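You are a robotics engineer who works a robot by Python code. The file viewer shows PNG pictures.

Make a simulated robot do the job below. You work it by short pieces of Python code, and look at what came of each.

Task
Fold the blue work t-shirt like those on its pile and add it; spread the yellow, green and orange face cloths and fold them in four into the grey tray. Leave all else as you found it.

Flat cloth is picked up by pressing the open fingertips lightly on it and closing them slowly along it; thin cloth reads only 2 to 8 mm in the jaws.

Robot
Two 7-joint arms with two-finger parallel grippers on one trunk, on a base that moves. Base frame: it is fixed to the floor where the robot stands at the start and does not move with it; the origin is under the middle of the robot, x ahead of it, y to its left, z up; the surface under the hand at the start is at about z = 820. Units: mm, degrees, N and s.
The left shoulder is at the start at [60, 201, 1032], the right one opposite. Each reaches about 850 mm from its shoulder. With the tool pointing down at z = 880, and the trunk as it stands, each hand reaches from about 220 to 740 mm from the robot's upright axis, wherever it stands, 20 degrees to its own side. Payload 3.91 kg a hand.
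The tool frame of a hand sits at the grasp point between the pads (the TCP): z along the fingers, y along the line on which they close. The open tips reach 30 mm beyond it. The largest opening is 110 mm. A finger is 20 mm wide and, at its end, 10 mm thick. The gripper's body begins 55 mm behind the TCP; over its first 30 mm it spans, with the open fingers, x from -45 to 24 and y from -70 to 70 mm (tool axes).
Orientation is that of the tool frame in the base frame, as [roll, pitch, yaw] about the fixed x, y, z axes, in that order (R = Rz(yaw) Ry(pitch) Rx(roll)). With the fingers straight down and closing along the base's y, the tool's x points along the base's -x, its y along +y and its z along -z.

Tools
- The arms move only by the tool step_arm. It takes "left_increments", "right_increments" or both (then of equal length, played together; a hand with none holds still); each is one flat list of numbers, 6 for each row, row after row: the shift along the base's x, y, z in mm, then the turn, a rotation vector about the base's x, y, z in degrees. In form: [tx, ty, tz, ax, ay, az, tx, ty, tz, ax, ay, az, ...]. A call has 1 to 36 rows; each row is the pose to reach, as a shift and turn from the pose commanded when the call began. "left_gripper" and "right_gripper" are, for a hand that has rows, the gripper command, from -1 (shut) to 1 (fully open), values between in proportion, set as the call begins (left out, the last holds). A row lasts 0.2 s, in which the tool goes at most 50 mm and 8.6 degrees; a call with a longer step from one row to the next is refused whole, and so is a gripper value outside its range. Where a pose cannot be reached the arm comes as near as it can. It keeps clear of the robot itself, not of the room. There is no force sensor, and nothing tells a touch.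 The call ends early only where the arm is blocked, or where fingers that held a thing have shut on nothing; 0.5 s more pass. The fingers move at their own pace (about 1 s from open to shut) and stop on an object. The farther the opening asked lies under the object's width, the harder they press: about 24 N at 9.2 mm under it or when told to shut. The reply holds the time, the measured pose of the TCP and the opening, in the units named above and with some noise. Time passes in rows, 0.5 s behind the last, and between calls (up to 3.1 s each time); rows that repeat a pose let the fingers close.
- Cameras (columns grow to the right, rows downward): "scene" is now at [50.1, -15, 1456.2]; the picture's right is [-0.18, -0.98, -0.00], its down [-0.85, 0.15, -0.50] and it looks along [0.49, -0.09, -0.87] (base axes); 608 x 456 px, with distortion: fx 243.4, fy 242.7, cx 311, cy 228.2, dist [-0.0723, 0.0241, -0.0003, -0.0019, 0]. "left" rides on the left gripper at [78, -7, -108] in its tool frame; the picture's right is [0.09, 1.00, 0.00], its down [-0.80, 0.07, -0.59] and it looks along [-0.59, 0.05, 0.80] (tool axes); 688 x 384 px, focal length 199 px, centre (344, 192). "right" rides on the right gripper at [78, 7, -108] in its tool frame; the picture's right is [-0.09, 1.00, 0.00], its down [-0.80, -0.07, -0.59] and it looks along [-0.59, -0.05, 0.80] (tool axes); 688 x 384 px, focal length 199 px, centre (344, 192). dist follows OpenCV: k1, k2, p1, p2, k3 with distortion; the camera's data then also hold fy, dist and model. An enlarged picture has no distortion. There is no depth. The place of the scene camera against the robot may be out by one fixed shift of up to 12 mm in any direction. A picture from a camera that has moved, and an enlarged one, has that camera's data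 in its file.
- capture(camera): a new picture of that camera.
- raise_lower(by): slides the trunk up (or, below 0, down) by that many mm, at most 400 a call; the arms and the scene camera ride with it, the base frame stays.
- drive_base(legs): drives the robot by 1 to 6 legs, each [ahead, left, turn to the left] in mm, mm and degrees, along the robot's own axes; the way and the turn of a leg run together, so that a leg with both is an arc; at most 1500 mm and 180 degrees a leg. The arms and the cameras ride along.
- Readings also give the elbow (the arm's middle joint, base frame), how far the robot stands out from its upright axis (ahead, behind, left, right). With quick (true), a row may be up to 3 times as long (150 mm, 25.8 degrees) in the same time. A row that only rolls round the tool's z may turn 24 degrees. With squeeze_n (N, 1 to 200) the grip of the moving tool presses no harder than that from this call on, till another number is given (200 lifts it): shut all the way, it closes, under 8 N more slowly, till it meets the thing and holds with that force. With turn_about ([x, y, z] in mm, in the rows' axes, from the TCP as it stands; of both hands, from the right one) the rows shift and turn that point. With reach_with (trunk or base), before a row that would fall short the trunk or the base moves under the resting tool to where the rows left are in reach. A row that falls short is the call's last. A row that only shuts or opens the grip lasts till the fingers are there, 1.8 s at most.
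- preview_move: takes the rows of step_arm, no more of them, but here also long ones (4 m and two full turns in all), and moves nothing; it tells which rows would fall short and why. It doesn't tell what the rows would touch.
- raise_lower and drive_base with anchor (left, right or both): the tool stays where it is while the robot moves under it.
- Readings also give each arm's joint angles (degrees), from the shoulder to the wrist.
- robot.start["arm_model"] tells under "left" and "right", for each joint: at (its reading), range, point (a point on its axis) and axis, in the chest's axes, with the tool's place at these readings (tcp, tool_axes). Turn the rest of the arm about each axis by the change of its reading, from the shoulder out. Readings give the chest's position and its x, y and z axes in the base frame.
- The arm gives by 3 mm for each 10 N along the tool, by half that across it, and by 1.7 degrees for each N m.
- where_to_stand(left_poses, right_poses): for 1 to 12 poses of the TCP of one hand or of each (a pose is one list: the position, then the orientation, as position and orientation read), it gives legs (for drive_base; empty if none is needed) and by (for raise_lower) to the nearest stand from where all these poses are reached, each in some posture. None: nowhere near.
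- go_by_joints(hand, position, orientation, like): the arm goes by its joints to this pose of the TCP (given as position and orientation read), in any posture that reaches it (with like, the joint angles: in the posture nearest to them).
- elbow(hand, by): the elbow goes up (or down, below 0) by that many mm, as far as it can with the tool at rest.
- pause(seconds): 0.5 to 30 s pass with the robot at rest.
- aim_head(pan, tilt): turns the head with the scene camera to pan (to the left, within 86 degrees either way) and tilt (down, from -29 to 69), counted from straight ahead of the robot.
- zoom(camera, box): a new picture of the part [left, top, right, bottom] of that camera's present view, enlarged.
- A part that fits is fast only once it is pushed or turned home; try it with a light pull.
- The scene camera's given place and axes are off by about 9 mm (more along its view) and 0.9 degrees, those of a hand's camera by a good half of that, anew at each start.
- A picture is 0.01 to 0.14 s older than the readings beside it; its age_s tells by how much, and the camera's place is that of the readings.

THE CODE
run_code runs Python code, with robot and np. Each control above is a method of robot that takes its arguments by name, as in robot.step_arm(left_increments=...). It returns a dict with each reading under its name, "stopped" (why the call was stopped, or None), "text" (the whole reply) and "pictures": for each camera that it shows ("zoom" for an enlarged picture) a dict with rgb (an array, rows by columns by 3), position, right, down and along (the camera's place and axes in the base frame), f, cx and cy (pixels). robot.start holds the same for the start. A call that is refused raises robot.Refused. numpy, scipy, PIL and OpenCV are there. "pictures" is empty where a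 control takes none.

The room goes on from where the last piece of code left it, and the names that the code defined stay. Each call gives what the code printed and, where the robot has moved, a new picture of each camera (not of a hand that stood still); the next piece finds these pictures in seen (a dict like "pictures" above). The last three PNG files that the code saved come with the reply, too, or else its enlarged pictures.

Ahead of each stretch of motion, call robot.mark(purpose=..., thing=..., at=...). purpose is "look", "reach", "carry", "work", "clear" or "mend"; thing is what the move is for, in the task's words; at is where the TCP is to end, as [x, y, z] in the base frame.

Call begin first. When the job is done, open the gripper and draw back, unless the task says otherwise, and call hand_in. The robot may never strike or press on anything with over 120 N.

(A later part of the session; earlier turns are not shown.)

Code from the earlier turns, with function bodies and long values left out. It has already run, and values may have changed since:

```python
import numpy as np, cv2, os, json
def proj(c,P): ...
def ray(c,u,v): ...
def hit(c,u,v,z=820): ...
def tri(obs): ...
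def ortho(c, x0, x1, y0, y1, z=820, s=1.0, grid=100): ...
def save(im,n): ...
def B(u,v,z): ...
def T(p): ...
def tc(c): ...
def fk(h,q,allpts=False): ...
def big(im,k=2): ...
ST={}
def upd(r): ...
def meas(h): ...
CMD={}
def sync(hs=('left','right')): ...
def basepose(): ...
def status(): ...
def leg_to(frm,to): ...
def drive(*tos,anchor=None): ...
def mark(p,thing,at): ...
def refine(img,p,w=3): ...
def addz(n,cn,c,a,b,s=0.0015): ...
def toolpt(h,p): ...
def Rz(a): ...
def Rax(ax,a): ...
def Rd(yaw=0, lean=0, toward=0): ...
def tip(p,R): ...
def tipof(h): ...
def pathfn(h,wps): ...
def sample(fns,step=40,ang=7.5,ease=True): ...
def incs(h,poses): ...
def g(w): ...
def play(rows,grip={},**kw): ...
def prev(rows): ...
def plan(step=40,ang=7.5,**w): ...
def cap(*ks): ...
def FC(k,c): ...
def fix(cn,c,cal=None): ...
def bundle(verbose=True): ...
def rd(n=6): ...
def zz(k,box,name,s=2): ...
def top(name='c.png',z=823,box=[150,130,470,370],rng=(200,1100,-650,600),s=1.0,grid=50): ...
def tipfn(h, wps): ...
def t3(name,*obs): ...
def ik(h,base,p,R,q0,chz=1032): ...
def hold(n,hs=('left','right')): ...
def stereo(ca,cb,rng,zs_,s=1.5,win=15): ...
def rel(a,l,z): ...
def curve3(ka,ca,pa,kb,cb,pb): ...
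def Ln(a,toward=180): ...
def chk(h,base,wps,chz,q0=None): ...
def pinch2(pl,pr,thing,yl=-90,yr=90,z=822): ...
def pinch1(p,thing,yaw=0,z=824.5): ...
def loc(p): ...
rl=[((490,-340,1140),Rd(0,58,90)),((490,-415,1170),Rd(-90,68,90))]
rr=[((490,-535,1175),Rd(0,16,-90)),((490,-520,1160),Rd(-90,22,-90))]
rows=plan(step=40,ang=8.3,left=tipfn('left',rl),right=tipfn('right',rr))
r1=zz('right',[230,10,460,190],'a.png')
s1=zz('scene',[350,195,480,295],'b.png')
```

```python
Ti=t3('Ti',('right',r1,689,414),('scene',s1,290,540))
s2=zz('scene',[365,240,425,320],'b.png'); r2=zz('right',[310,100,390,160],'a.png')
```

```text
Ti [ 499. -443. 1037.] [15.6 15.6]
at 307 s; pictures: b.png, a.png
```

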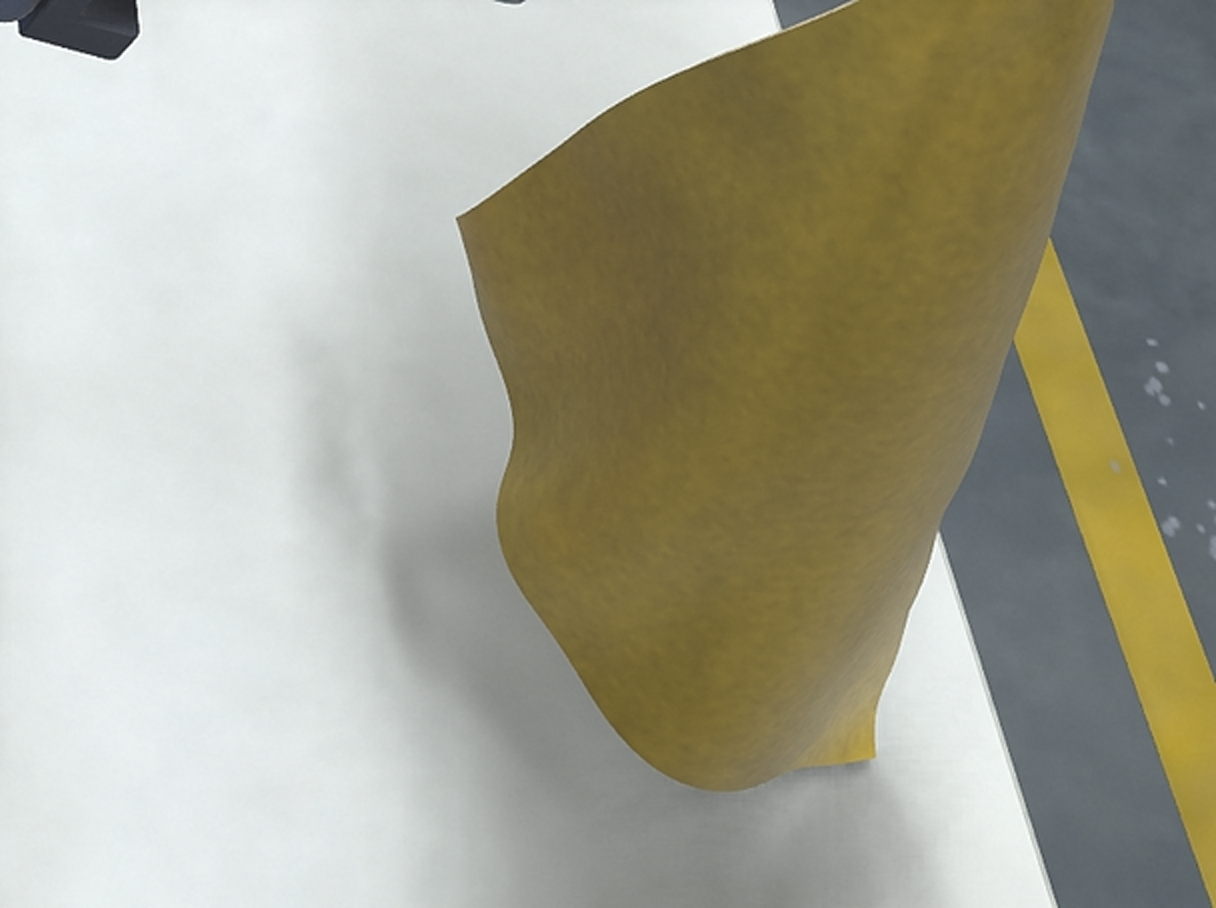

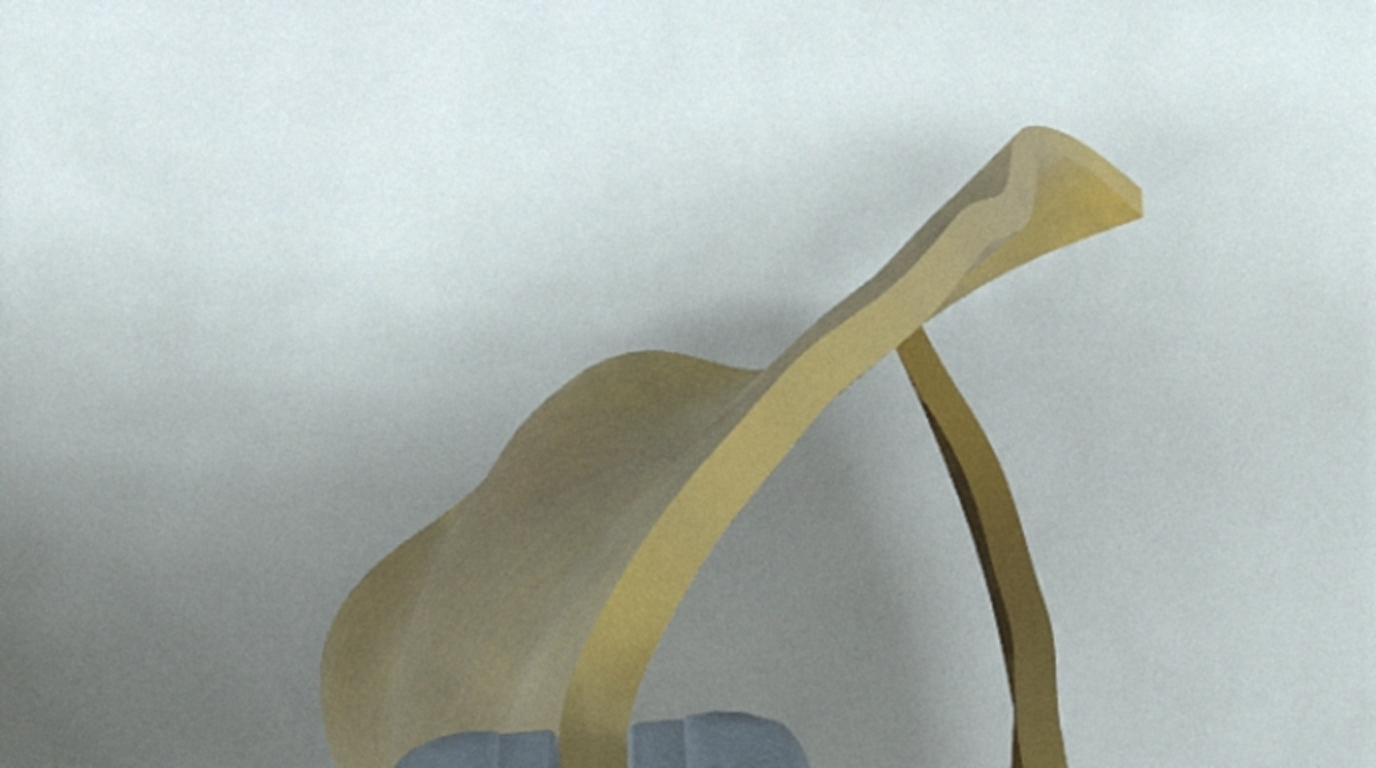

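```python
s1=zz('scene',[350,205,470,315],'b.png'); r1=zz('right',[290,95,410,175],'a.png'); l1=zz('left',[250,0,450,180],'c.png')
Ti=t3('Ti',('right',r2,1141,203),('scene',s2,458,217))
```

```text
Ti [ 558. -462.  942.] [0.3 0.3]
at 307 s; pictures: b.png, a.png, c.png
```

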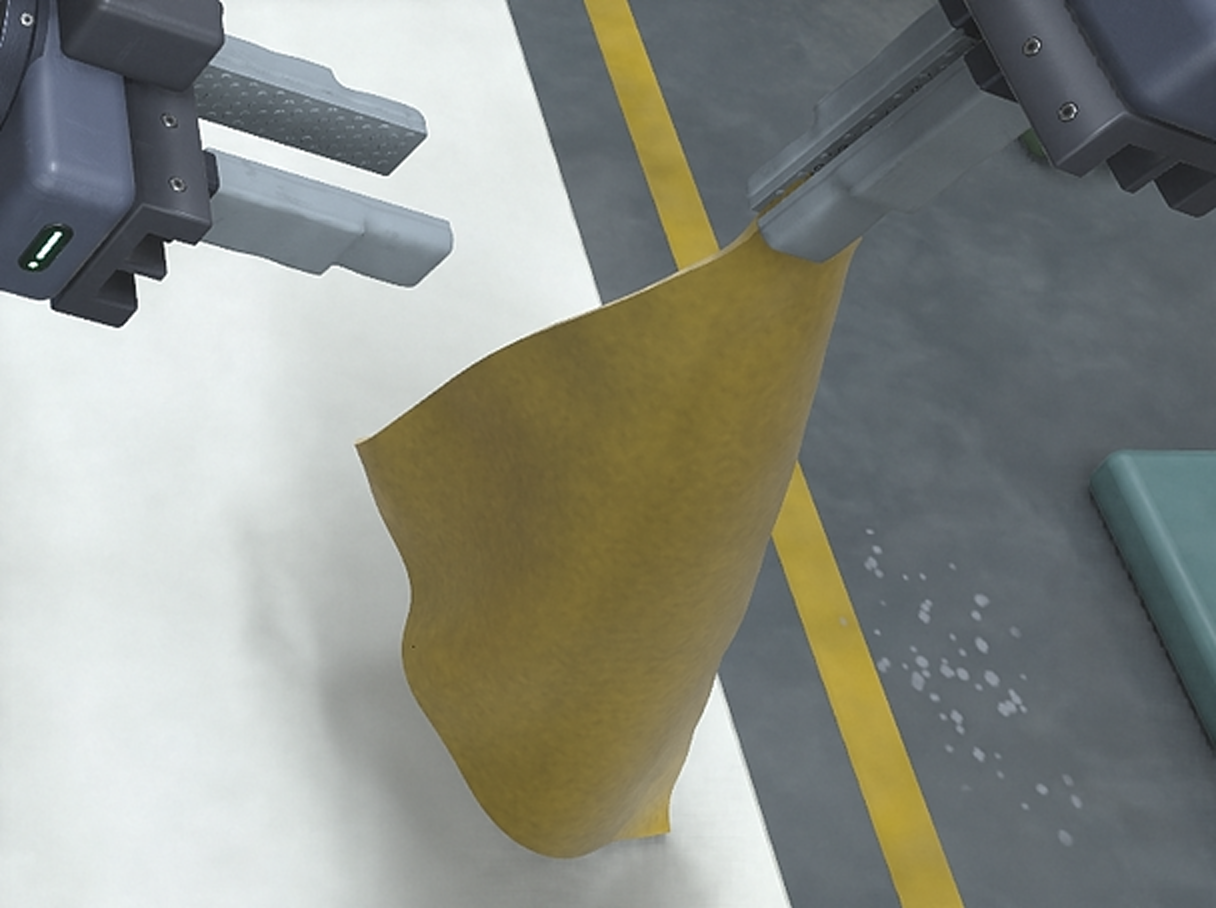

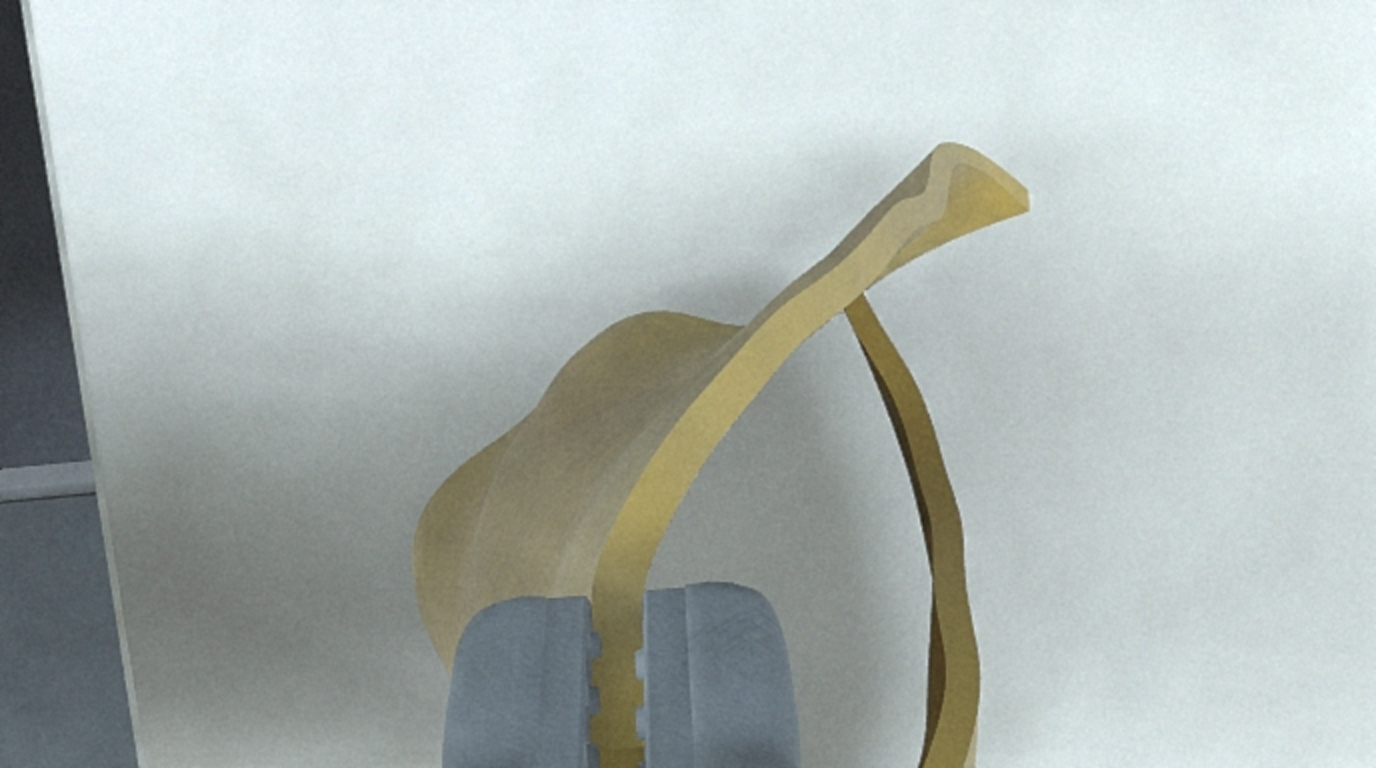

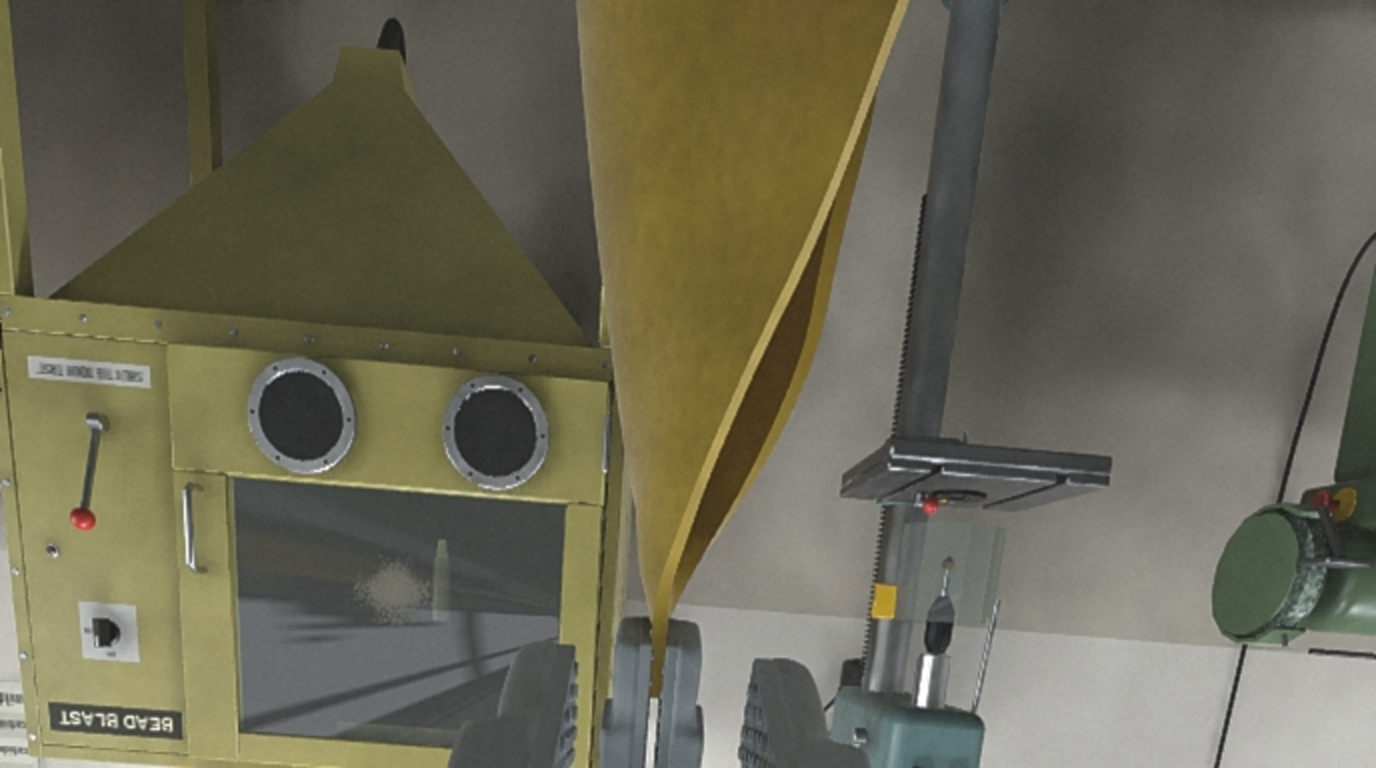

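```python
E=curve3('left',l1,[(665,590),(685,530),(715,440),(760,345),(815,230),(865,100)],'scene',s1,[(757,225),(720,252),(660,283),(600,307),(540,332),(490,356),(430,395),(358,443)])
print(tipof('right'),tipof('left'))
```

```text
(665, 590) [ 491. -507. 1148.] 0.0
(685, 530) [ 495. -502. 1132.] 0.0
(715, 440) [ 500. -490. 1111.] 0.0
(760, 345) [ 509. -485. 1090.] 0.0
(815, 230) [ 519. -481. 1066.] 0.1
(865, 100) [ 525. -474. 1044.] 0.1
arc [  0.  17.  42.  65.  91. 116.]
[ 490. -520. 1160.] [ 490. -415. 1170.]
at 307 s; pictures: none, as the robot has not moved
```

```python
RE=Rd(-108,66,72); d=RE[:,2]; Pe=np.array([503,-488,1104.]); tg=Pe+25*d; print(d,tg)
mark('mend','yellow face cloth',tuple(tg-30*d))
rows=plan(step=28,left=tipfn('left',[(Pe-30*d+[0,0,4],RE),(tg,RE)]))
prev(rows)
play(rows,squeeze_n=200)
l1=zz('left',[250,60,450,220],'c.png')
status()
```

```text
[-0.28230107 -0.86883336 -0.40673664] [ 495.94247321 -509.72083401 1093.83158392]
6 rows; every row is in reach
left [ 503.6 -484.5 1106.8] z [-0.28 -0.87 -0.41] y [ 0.95 -0.31  0.  ] w 29.7 q [-20.5, 56.2, 16.6, 82.0, 47.0, 48.4, -109.7] err [-0.8 -0.8  0.8]
right [ 489.7 -530.4 1188.7] z [-0.01  0.38 -0.93] y [ 1.  0. -0.] w 2.8 q [0.0, 7.4, -9.7, 93.3, 3.3, 79.7, 80.3] err [-0.3  0.9  0.9]
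base [  78.3 -266.6    0.6] chest z 1136.8 t 308.2 stopped None
at 308 s; pictures: scene, left, c.png
```

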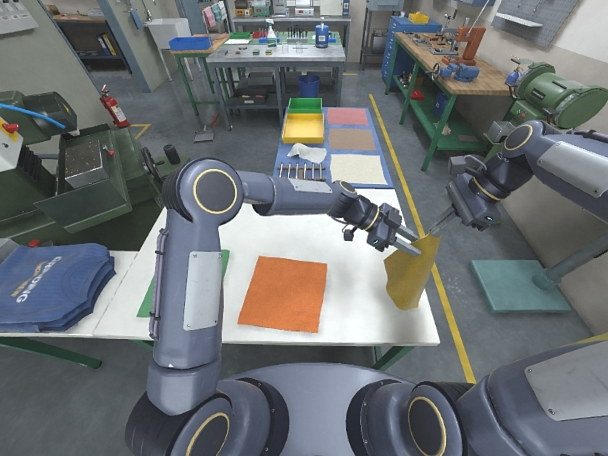

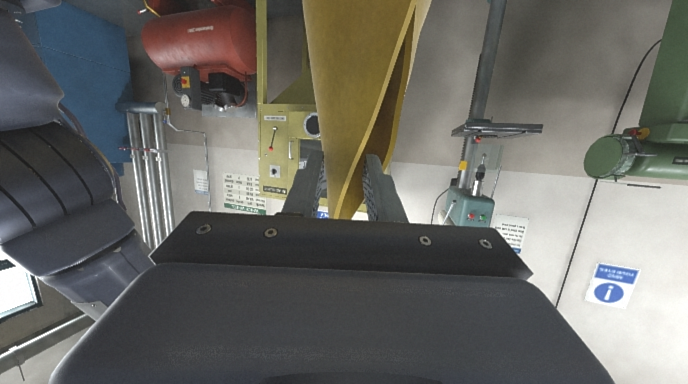

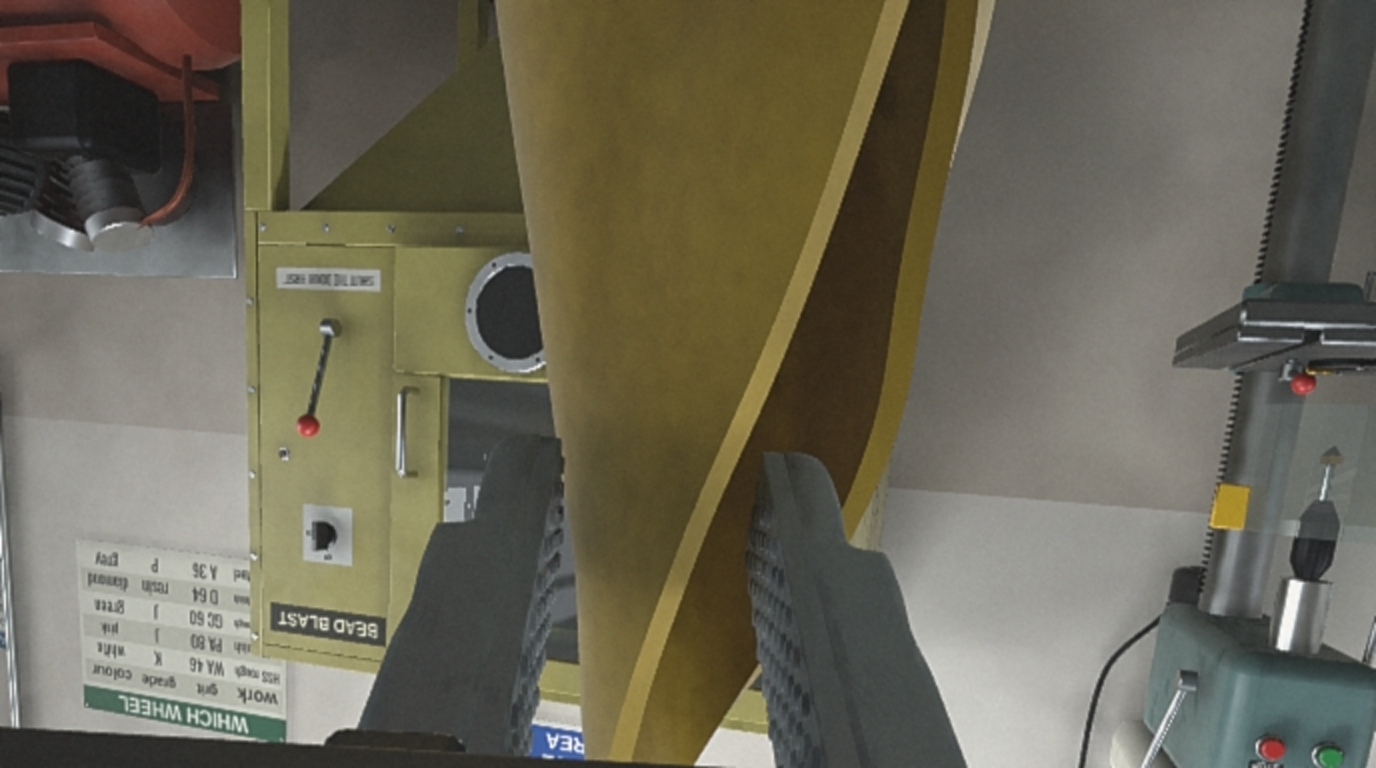

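```python
play(hold(1,('left',)),grip={'left':0},squeeze_n=2)
print(ST['left_grip_width'])
if ST['left_grip_width']>8: play(hold(1,('left',)),grip={'left':0},squeeze_n=2); print(ST['left_grip_width'])
O=np.array([490,-523,1167.])
def polar(r,al,az,depth=12):
    a,z=np.radians(al),np.radians(az); e=np.array([np.sin(a)*np.cos(z),np.sin(a)*np.sin(z),-np.cos(a)])
    R=Rd(-180+az,88-al,az); return (O+r*e+depth*R[:,2],R)
pc=tipof('left')-12*RE[:,2];print(pc,np.linalg.norm(pc-O),np.degrees(np.arccos(-(pc-O)[2]/np.linalg.norm(pc-O))))
w=[polar(115,26,78),polar(170,36,86)];print([x[0].round(0) for x in w])
if 3<ST['left_grip_width']<8:
    mark('mend','yellow face cloth',tuple(tip(*w[-1])[0]))
    rows=plan(step=16,left=tipfn('left',w)); play(rows,squeeze_n=2)
status()
l1=zz('left',[250,20,450,200],'c.png'); s1=zz('scene',[330,205,470,325],'b.png')
```

```text
4.4
[ 499.33008607 -499.29483369 1098.71242364] 72.88469318856309 20.458407205576535
[array([ 498., -484., 1058.]), array([ 496., -433., 1022.])]
left [ 496.9 -410.6 1044.3] z [-0.05 -0.79 -0.61] y [ 1.   -0.07  0.  ] w 4.5 q [-19.2, 47.6, 11.0, 100.8, 48.9, 30.1, -110.8] err [-1.1 -1.4  3.8]
right [ 489.7 -528.9 1187.1] z [-0.01  0.38 -0.93] y [ 1.  0. -0.] w 2.8 q [0.0, 7.5, -9.7, 93.6, 3.4, 79.4, 80.3] err [-0.3  2.3 -0.7]
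base [  78.3 -266.6    0.6] chest z 1137.0 t 313.6 stopped None
at 314 s; pictures: scene, left, c.png, b.png
```

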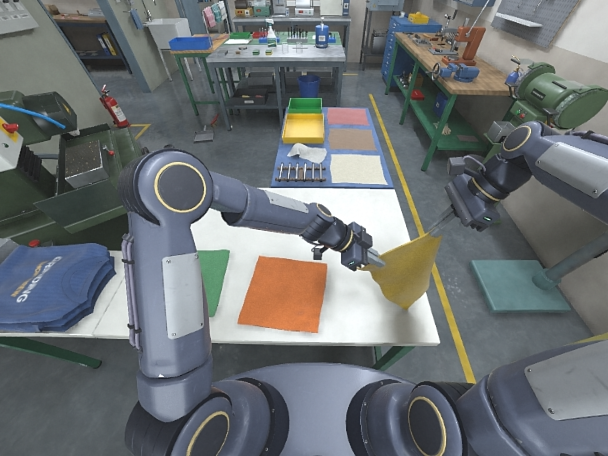

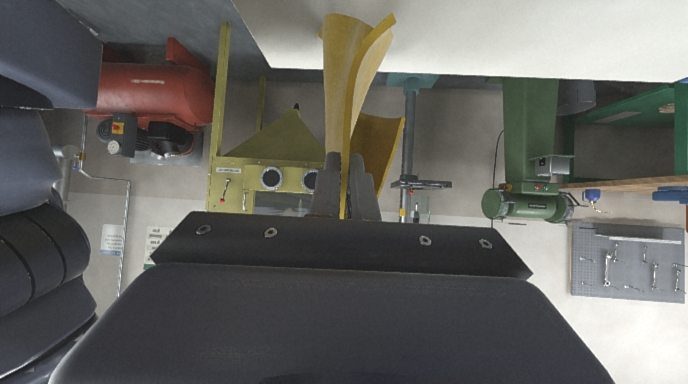

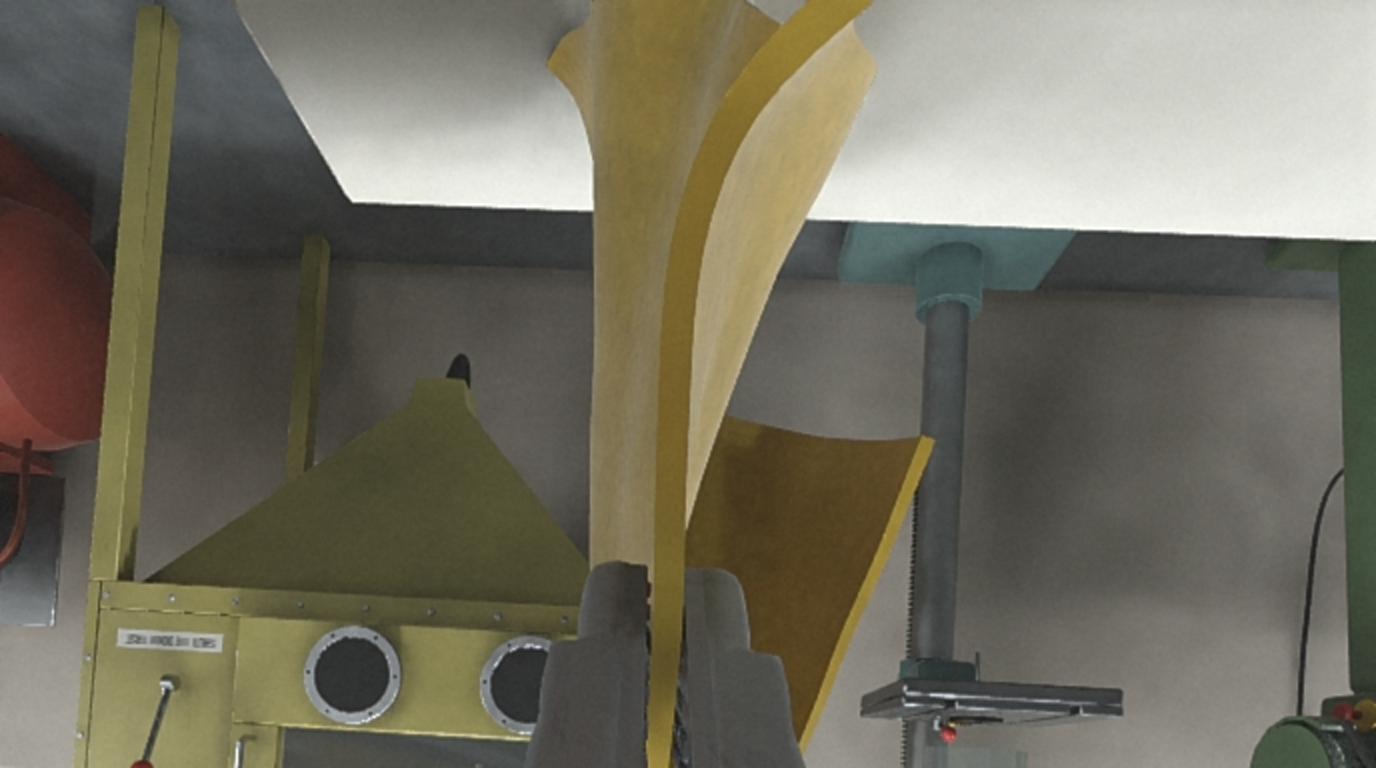

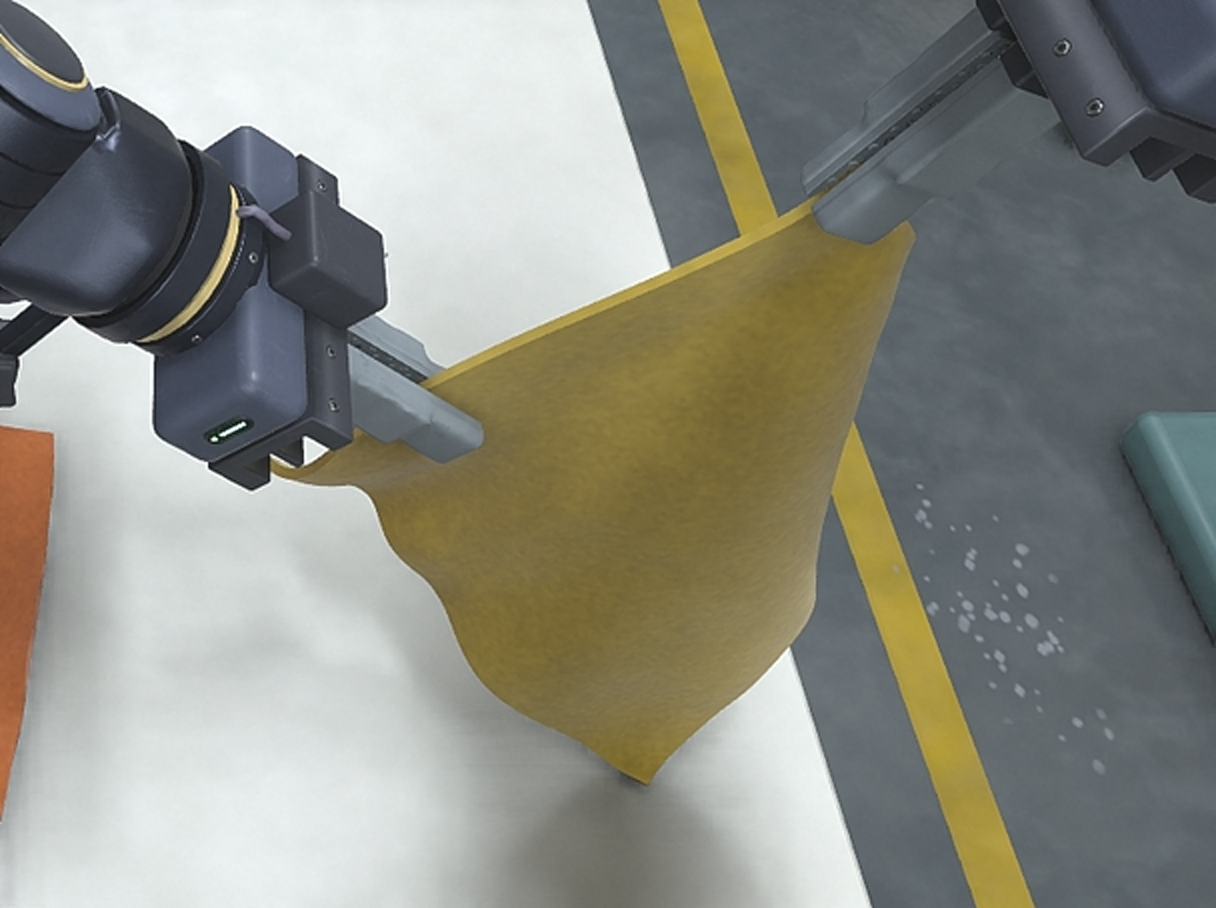

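```python
w=[polar(226,44,90)]
mark('mend','yellow face cloth',tuple(tip(*w[-1])[0]))
rows=plan(step=16,left=tipfn('left',w)); play(rows,squeeze_n=2)
status()
l1=zz('left',[250,20,450,200],'c.png'); s1=zz('scene',[310,205,470,335],'b.png')
print(np.linalg.norm(meas('left')[0]+18*meas('left')[1][:,2]-(meas('right')[0]+22*meas('right')[1][:,2])))
```

```text
left [ 488.6 -355.4 1020.6] z [-0.01 -0.7  -0.72] y [ 1.   -0.   -0.01] w 4.4 q [-21.0, 42.6, 3.7, 107.9, 46.5, 28.0, -108.4] err [-1.4 -1.9  3.2]
right [ 489.7 -528.8 1187.5] z [-0.01  0.38 -0.93] y [ 1.    0.   -0.01] w 2.8 q [0.0, 7.5, -9.7, 93.4, 3.4, 79.6, 80.3] err [-0.3  2.4 -0.3]
base [  78.3 -266.6    0.6] chest z 1136.4 t 315.5 stopped None
220.63276266450904
at 316 s; pictures: scene, left, c.png, b.png
```

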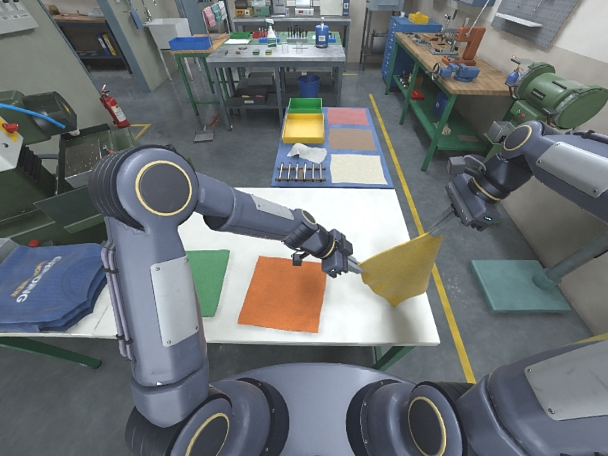

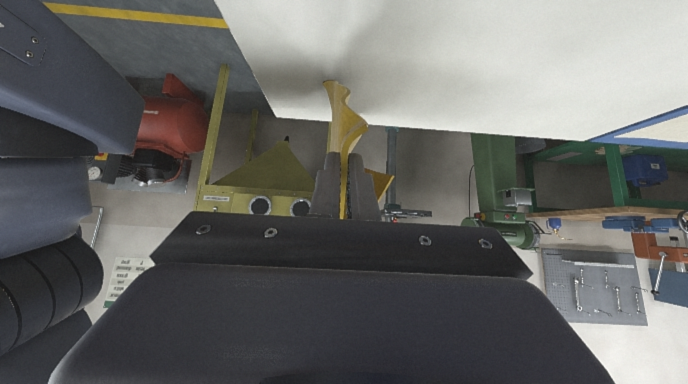

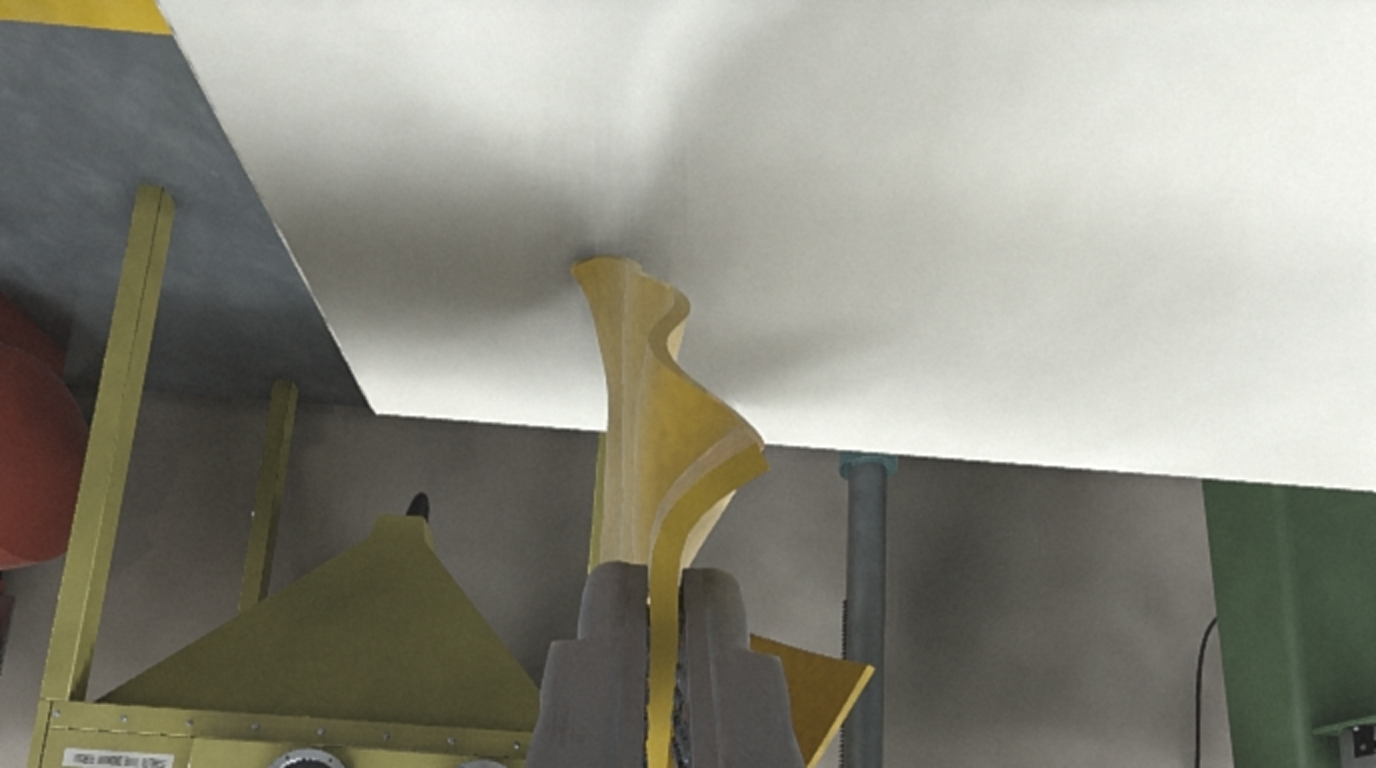

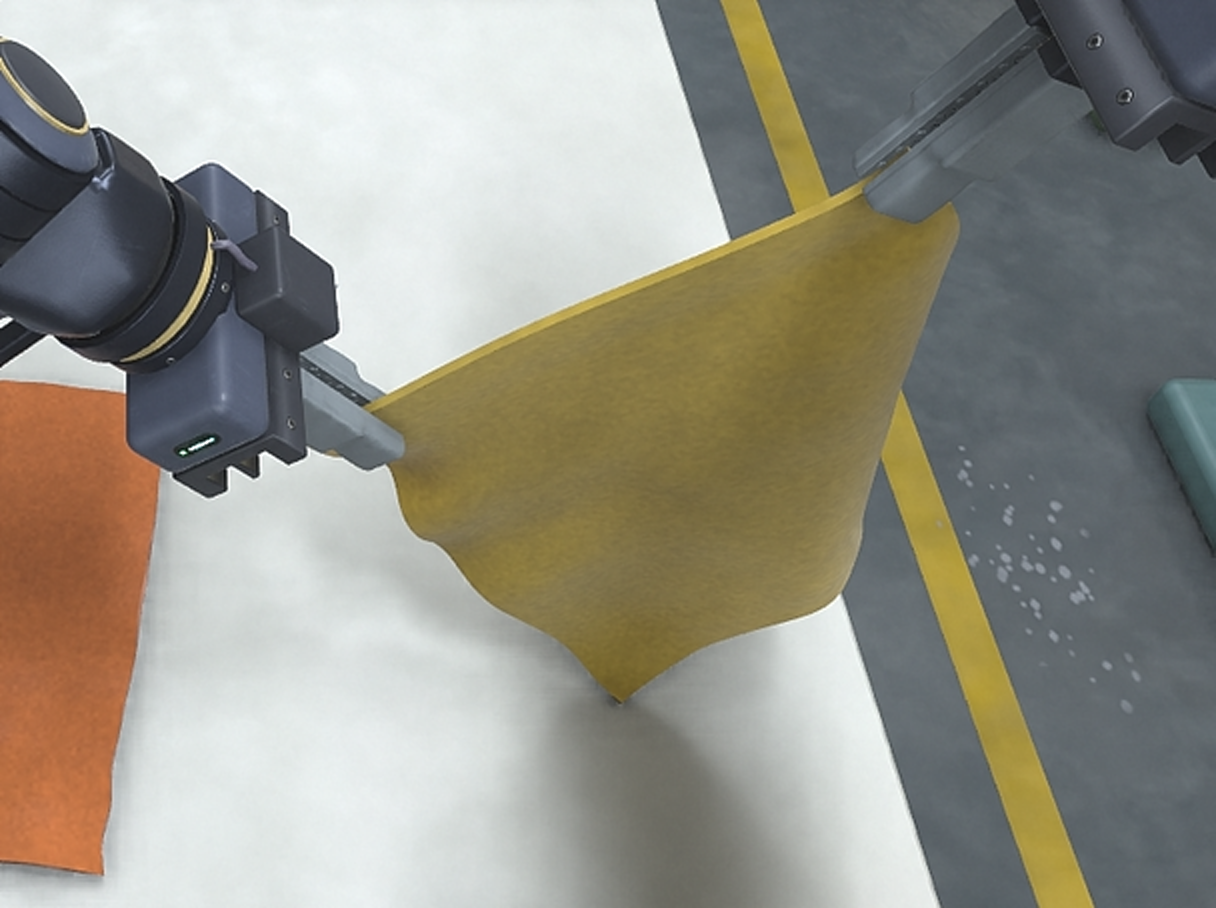

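```python
def pair(c,al,a,ll,lr,sep=219):
    # c: midpoint of the pads; al: slope of the edge (90 = level); a: lean toward the robot
    e=np.array([0,np.sin(np.radians(al)),-np.cos(np.radians(al))]);c=np.array(c,float)
    Rl=Ln(a)@Rd(-90,ll,90);Rr=Ln(a)@Rd(-90,lr,-90)
    return (c+e*sep/2+12*Rl[:,2],Rl),(c-e*sep/2+8*Rr[:,2],Rr)
W=[pair((545,-465,1108),68,2,24,38),pair((620,-483,1110),88,6,8,52),pair((665,-487,1088),90,9,6,54),pair((612,-487,1038),90,11,6,54),pair((545,-487,968),90,14,6,54),pair((470,-487,892),90,17,6,54),pair((388,-487,846),90,20,6,54)]
rows=plan(step=36,left=tipfn('left',[w[0] for w in W]),right=tipfn('right',[w[1] for w in W]))
prev(rows)
for a,b in zip(rows['left'],rows['right']):
    pa=a[0]+18*a[1][:,2];pb=b[0]+22*b[1][:,2];print((a[0]+30*a[1][:,2]).round(0),(b[0]+30*b[1][:,2]).round(0),np.linalg.norm(pa-pb).round(1))
```

```text
19 rows; every row is in reach
[ 498. -372. 1008.] [ 498. -529. 1158.] 223.5
[ 517. -370. 1031.] [ 517. -545. 1153.] 220.2
[ 538. -368. 1051.] [ 538. -558. 1145.] 219.1
[ 564. -369. 1069.] [ 564. -570. 1135.] 218.5
[ 593. -372. 1086.] [ 593. -580. 1122.] 218.4
[ 622. -375. 1094.] [ 622. -586. 1108.] 219.0
[ 654. -378. 1087.] [ 653. -589. 1095.] 219.2
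[ 658. -379. 1064.] [ 657. -590. 1070.] 219.0
[ 632. -379. 1042.] [ 631. -590. 1049.] 219.0
[ 608. -379. 1020.] [ 606. -590. 1027.] 219.0
[ 584. -379.  995.] [ 583. -590. 1002.] 219.0
[ 561. -379.  970.] [ 560. -590.  977.] 219.0
[ 538. -379.  946.] [ 536. -590.  953.] 219.0
[ 515. -379.  921.] [ 513. -590.  928.] 219.0
[ 492. -379.  896.] [ 490. -590.  903.] 219.0
[ 466. -379.  875.] [ 464. -590.  882.] 219.0
[ 438. -379.  857.] [ 435. -590.  864.] 219.0
[ 408. -379.  841.] [ 405. -590.  848.] 219.0
[ 392. -379.  835.] [ 390. -590.  842.] 219.0
at 317 s; pictures: scene
```

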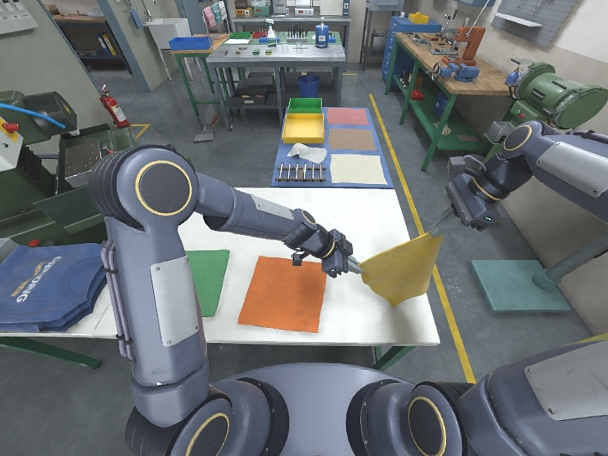

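```python
mark('mend','yellow face cloth',tuple(rows['left'][6][0]))
play({h:rows[h][:7] for h in rows},squeeze_n=15); status()
s1=zz('scene',[300,170,460,290],'b.png')
```

```text
left [ 650.5 -374.2 1117.8] z [ 0.13 -0.12 -0.99] y [ 0.99 -0.    0.13] w 3.3 q [-46.1, 61.9, -28.6, 49.0, 10.4, 73.1, -64.2] err [0.1 0.1 1. ]
right [ 651.1 -611.1 1113.3] z [ 0.07  0.8  -0.59] y [0.99 0.01 0.13] w 3.0 q [24.8, 46.1, -7.8, 50.2, 36.9, 97.0, 55.0] err [0.1 2.  0.1]
base [  78.3 -266.6    0.6] chest z 1137.4 t 318.5 stopped None
at 318 s; pictures: scene, right, left, b.png
```

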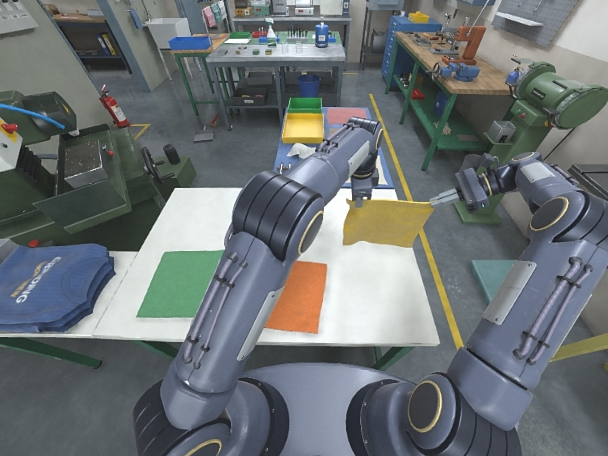

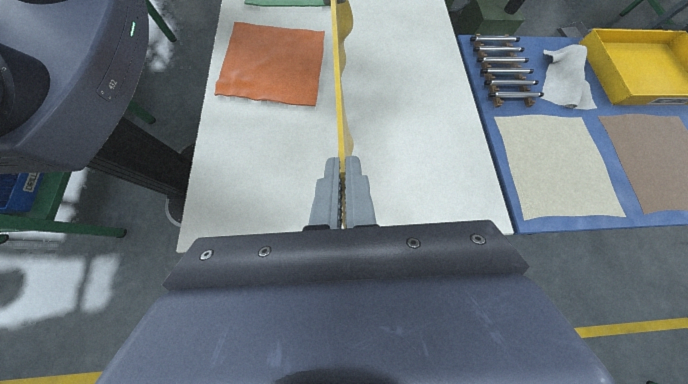

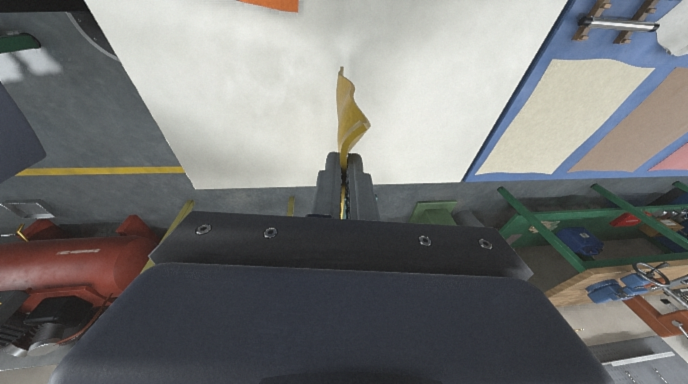

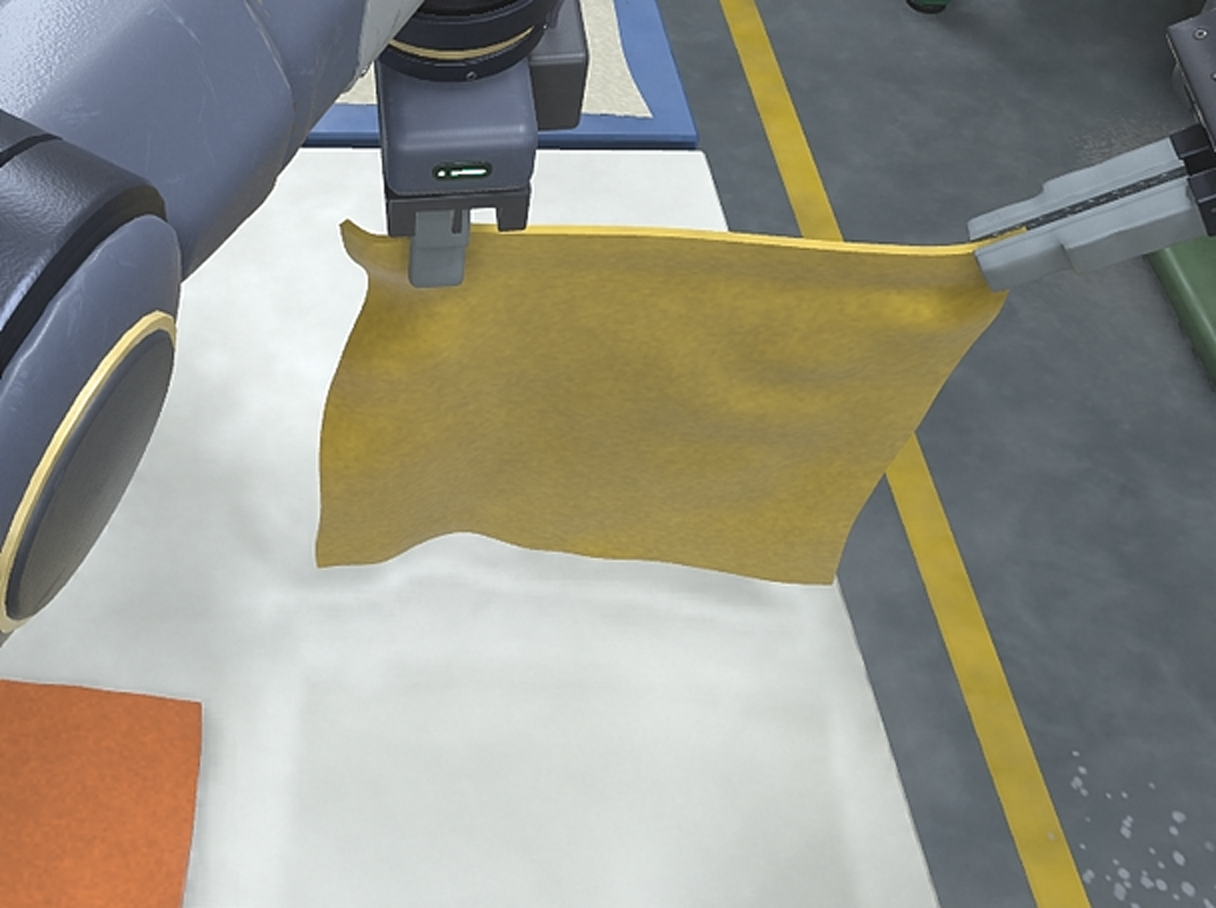

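```python
mark('mend','yellow face cloth',tuple(rows['left'][-1][0]))
play({h:rows[h][7:] for h in rows},squeeze_n=15); status()
s1=zz('scene',[300,230,480,365],'b.png')
```

```text
left [ 381.5 -375.9  863.7] z [ 0.34 -0.1  -0.94] y [0.94 0.   0.34] w 3.3 q [-78.0, 71.1, -24.5, 115.4, 17.8, 0.2, -44.3] err [-0.4 -0.3  0.9]
right [ 382.7 -612.4  858.6] z [ 0.2   0.81 -0.55] y [0.94 0.   0.34] w 3.0 q [54.5, 48.3, -8.2, 103.1, 38.0, 62.3, -11.8] err [-0.9  1.9  0.4]
base [  78.3 -266.6    0.6] chest z 1137.8 t 321.4 stopped None
at 321 s; pictures: scene, right, left, b.png
```

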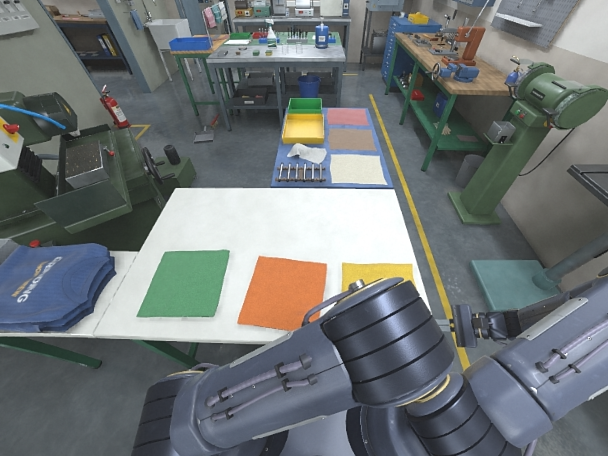

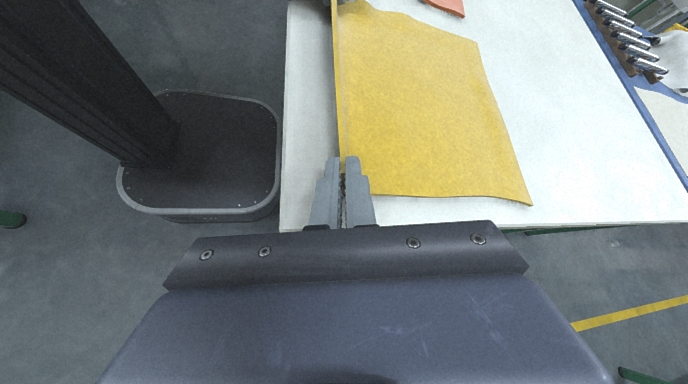

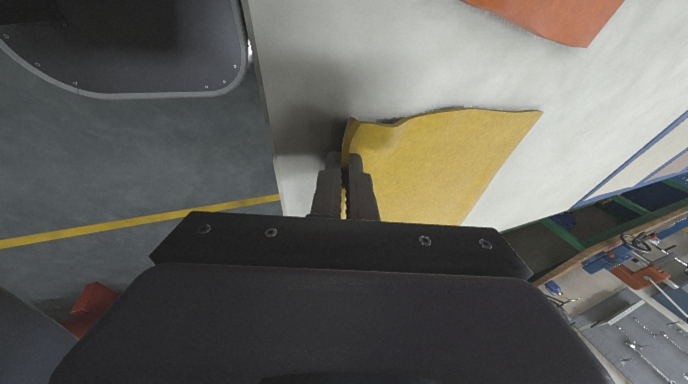

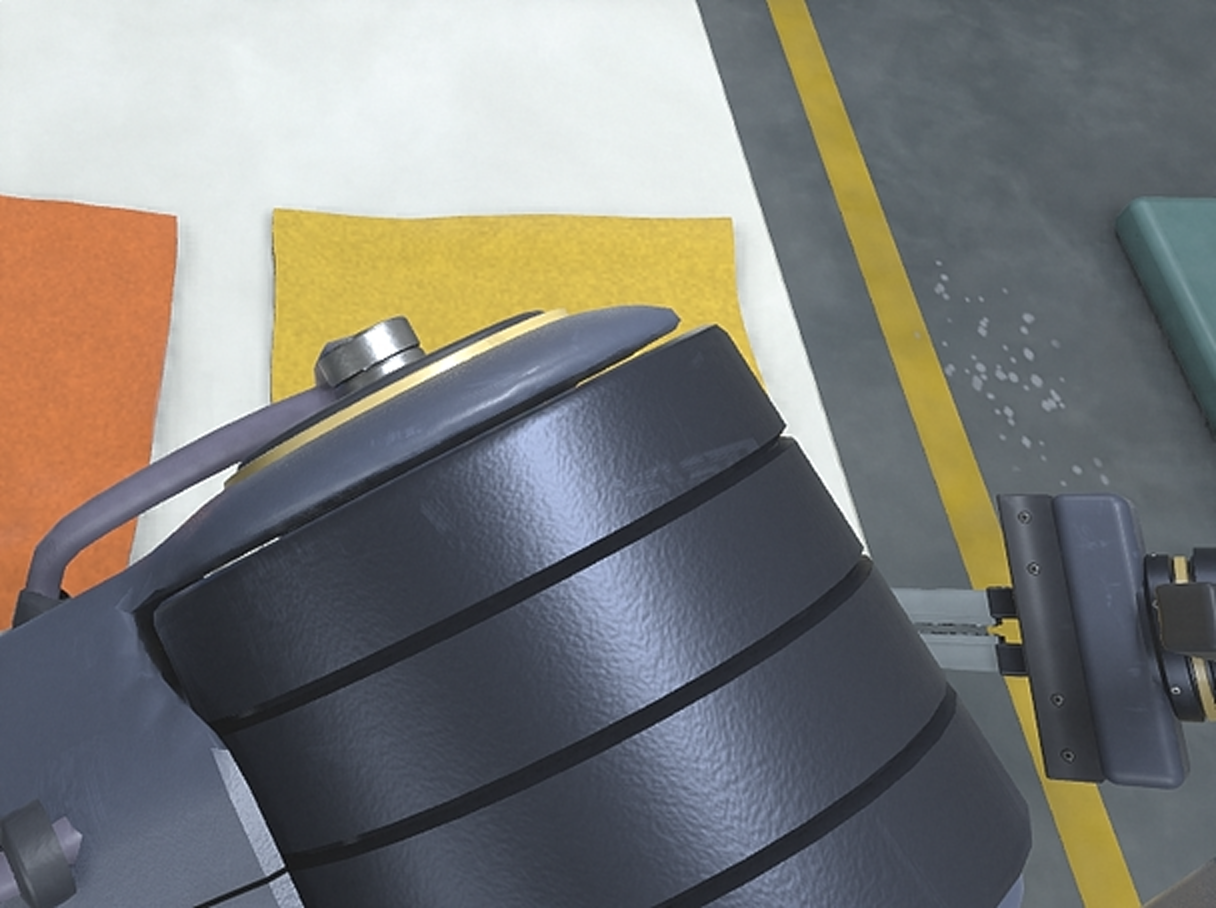

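```python
mark('clear','yellow face cloth',(490,-365,915))
play(hold(1),grip={'left':20,'right':20},squeeze_n=200)
Rl,Rr=CMD['left'][1],CMD['right'][1]
rows=plan(step=42,ang=8,left=tipfn('left',[(tipof('left')-48*Rl[:,2],Ln(17)@Rd(-90,6,90)),((430,-368,945),Rd(-90,6,150)),((490,-365,978),Rd(-90,2,90))]),
  right=tipfn('right',[(tipof('right')-45*Rr[:,2]+[0,0,10],Ln(17)@Rd(-90,50,-90)),((430,-615,945),Rd(-90,26,-100)),((490,-592,978),Rd(-90))]))
prev(rows)
play({h:rows[h][:3] for h in rows}); play({h:rows[h][3:] for h in rows},grip={'left':52,'right':52})
mark('reach','yellow face cloth',(490,-365,915))
upd(robot.raise_lower(by=-92));sync(); status()
P=cap()
a=ortho(FC('left',P['left']),320,680,-660,-280,z=824,s=0.5,grid=20);b=ortho(FC('right',P['right']),320,680,-660,-280,z=824,s=0.5,grid=20)
save(np.hstack([a,b]),'b.png')
top('c.png',box=[310,225,480,350],rng=(320,680,-660,-280),s=0.5,grid=20)
```

```text
10 rows; every row is in reach
left [ 488.9 -363.6  917.9] z [-0.   -0.03 -1.  ] y [ 1. -0. -0.] w 52.2 q [-60.9, 55.4, -29.7, 88.9, 12.9, 52.8, -59.4] err [0. 0. 0.]
right [ 489.8 -591.1  917.3] z [-0.01  0.   -1.  ] y [ 1.    0.01 -0.01] w 52.0 q [-10.5, 23.2, -31.8, 109.1, -9.9, 45.0, 78.5] err [0. 0. 0.]
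base [  78.3 -266.6    0.6] chest z 1044.4 t 326.9 stopped None
at 327 s; pictures: scene, right, left, b.png, c.png
```

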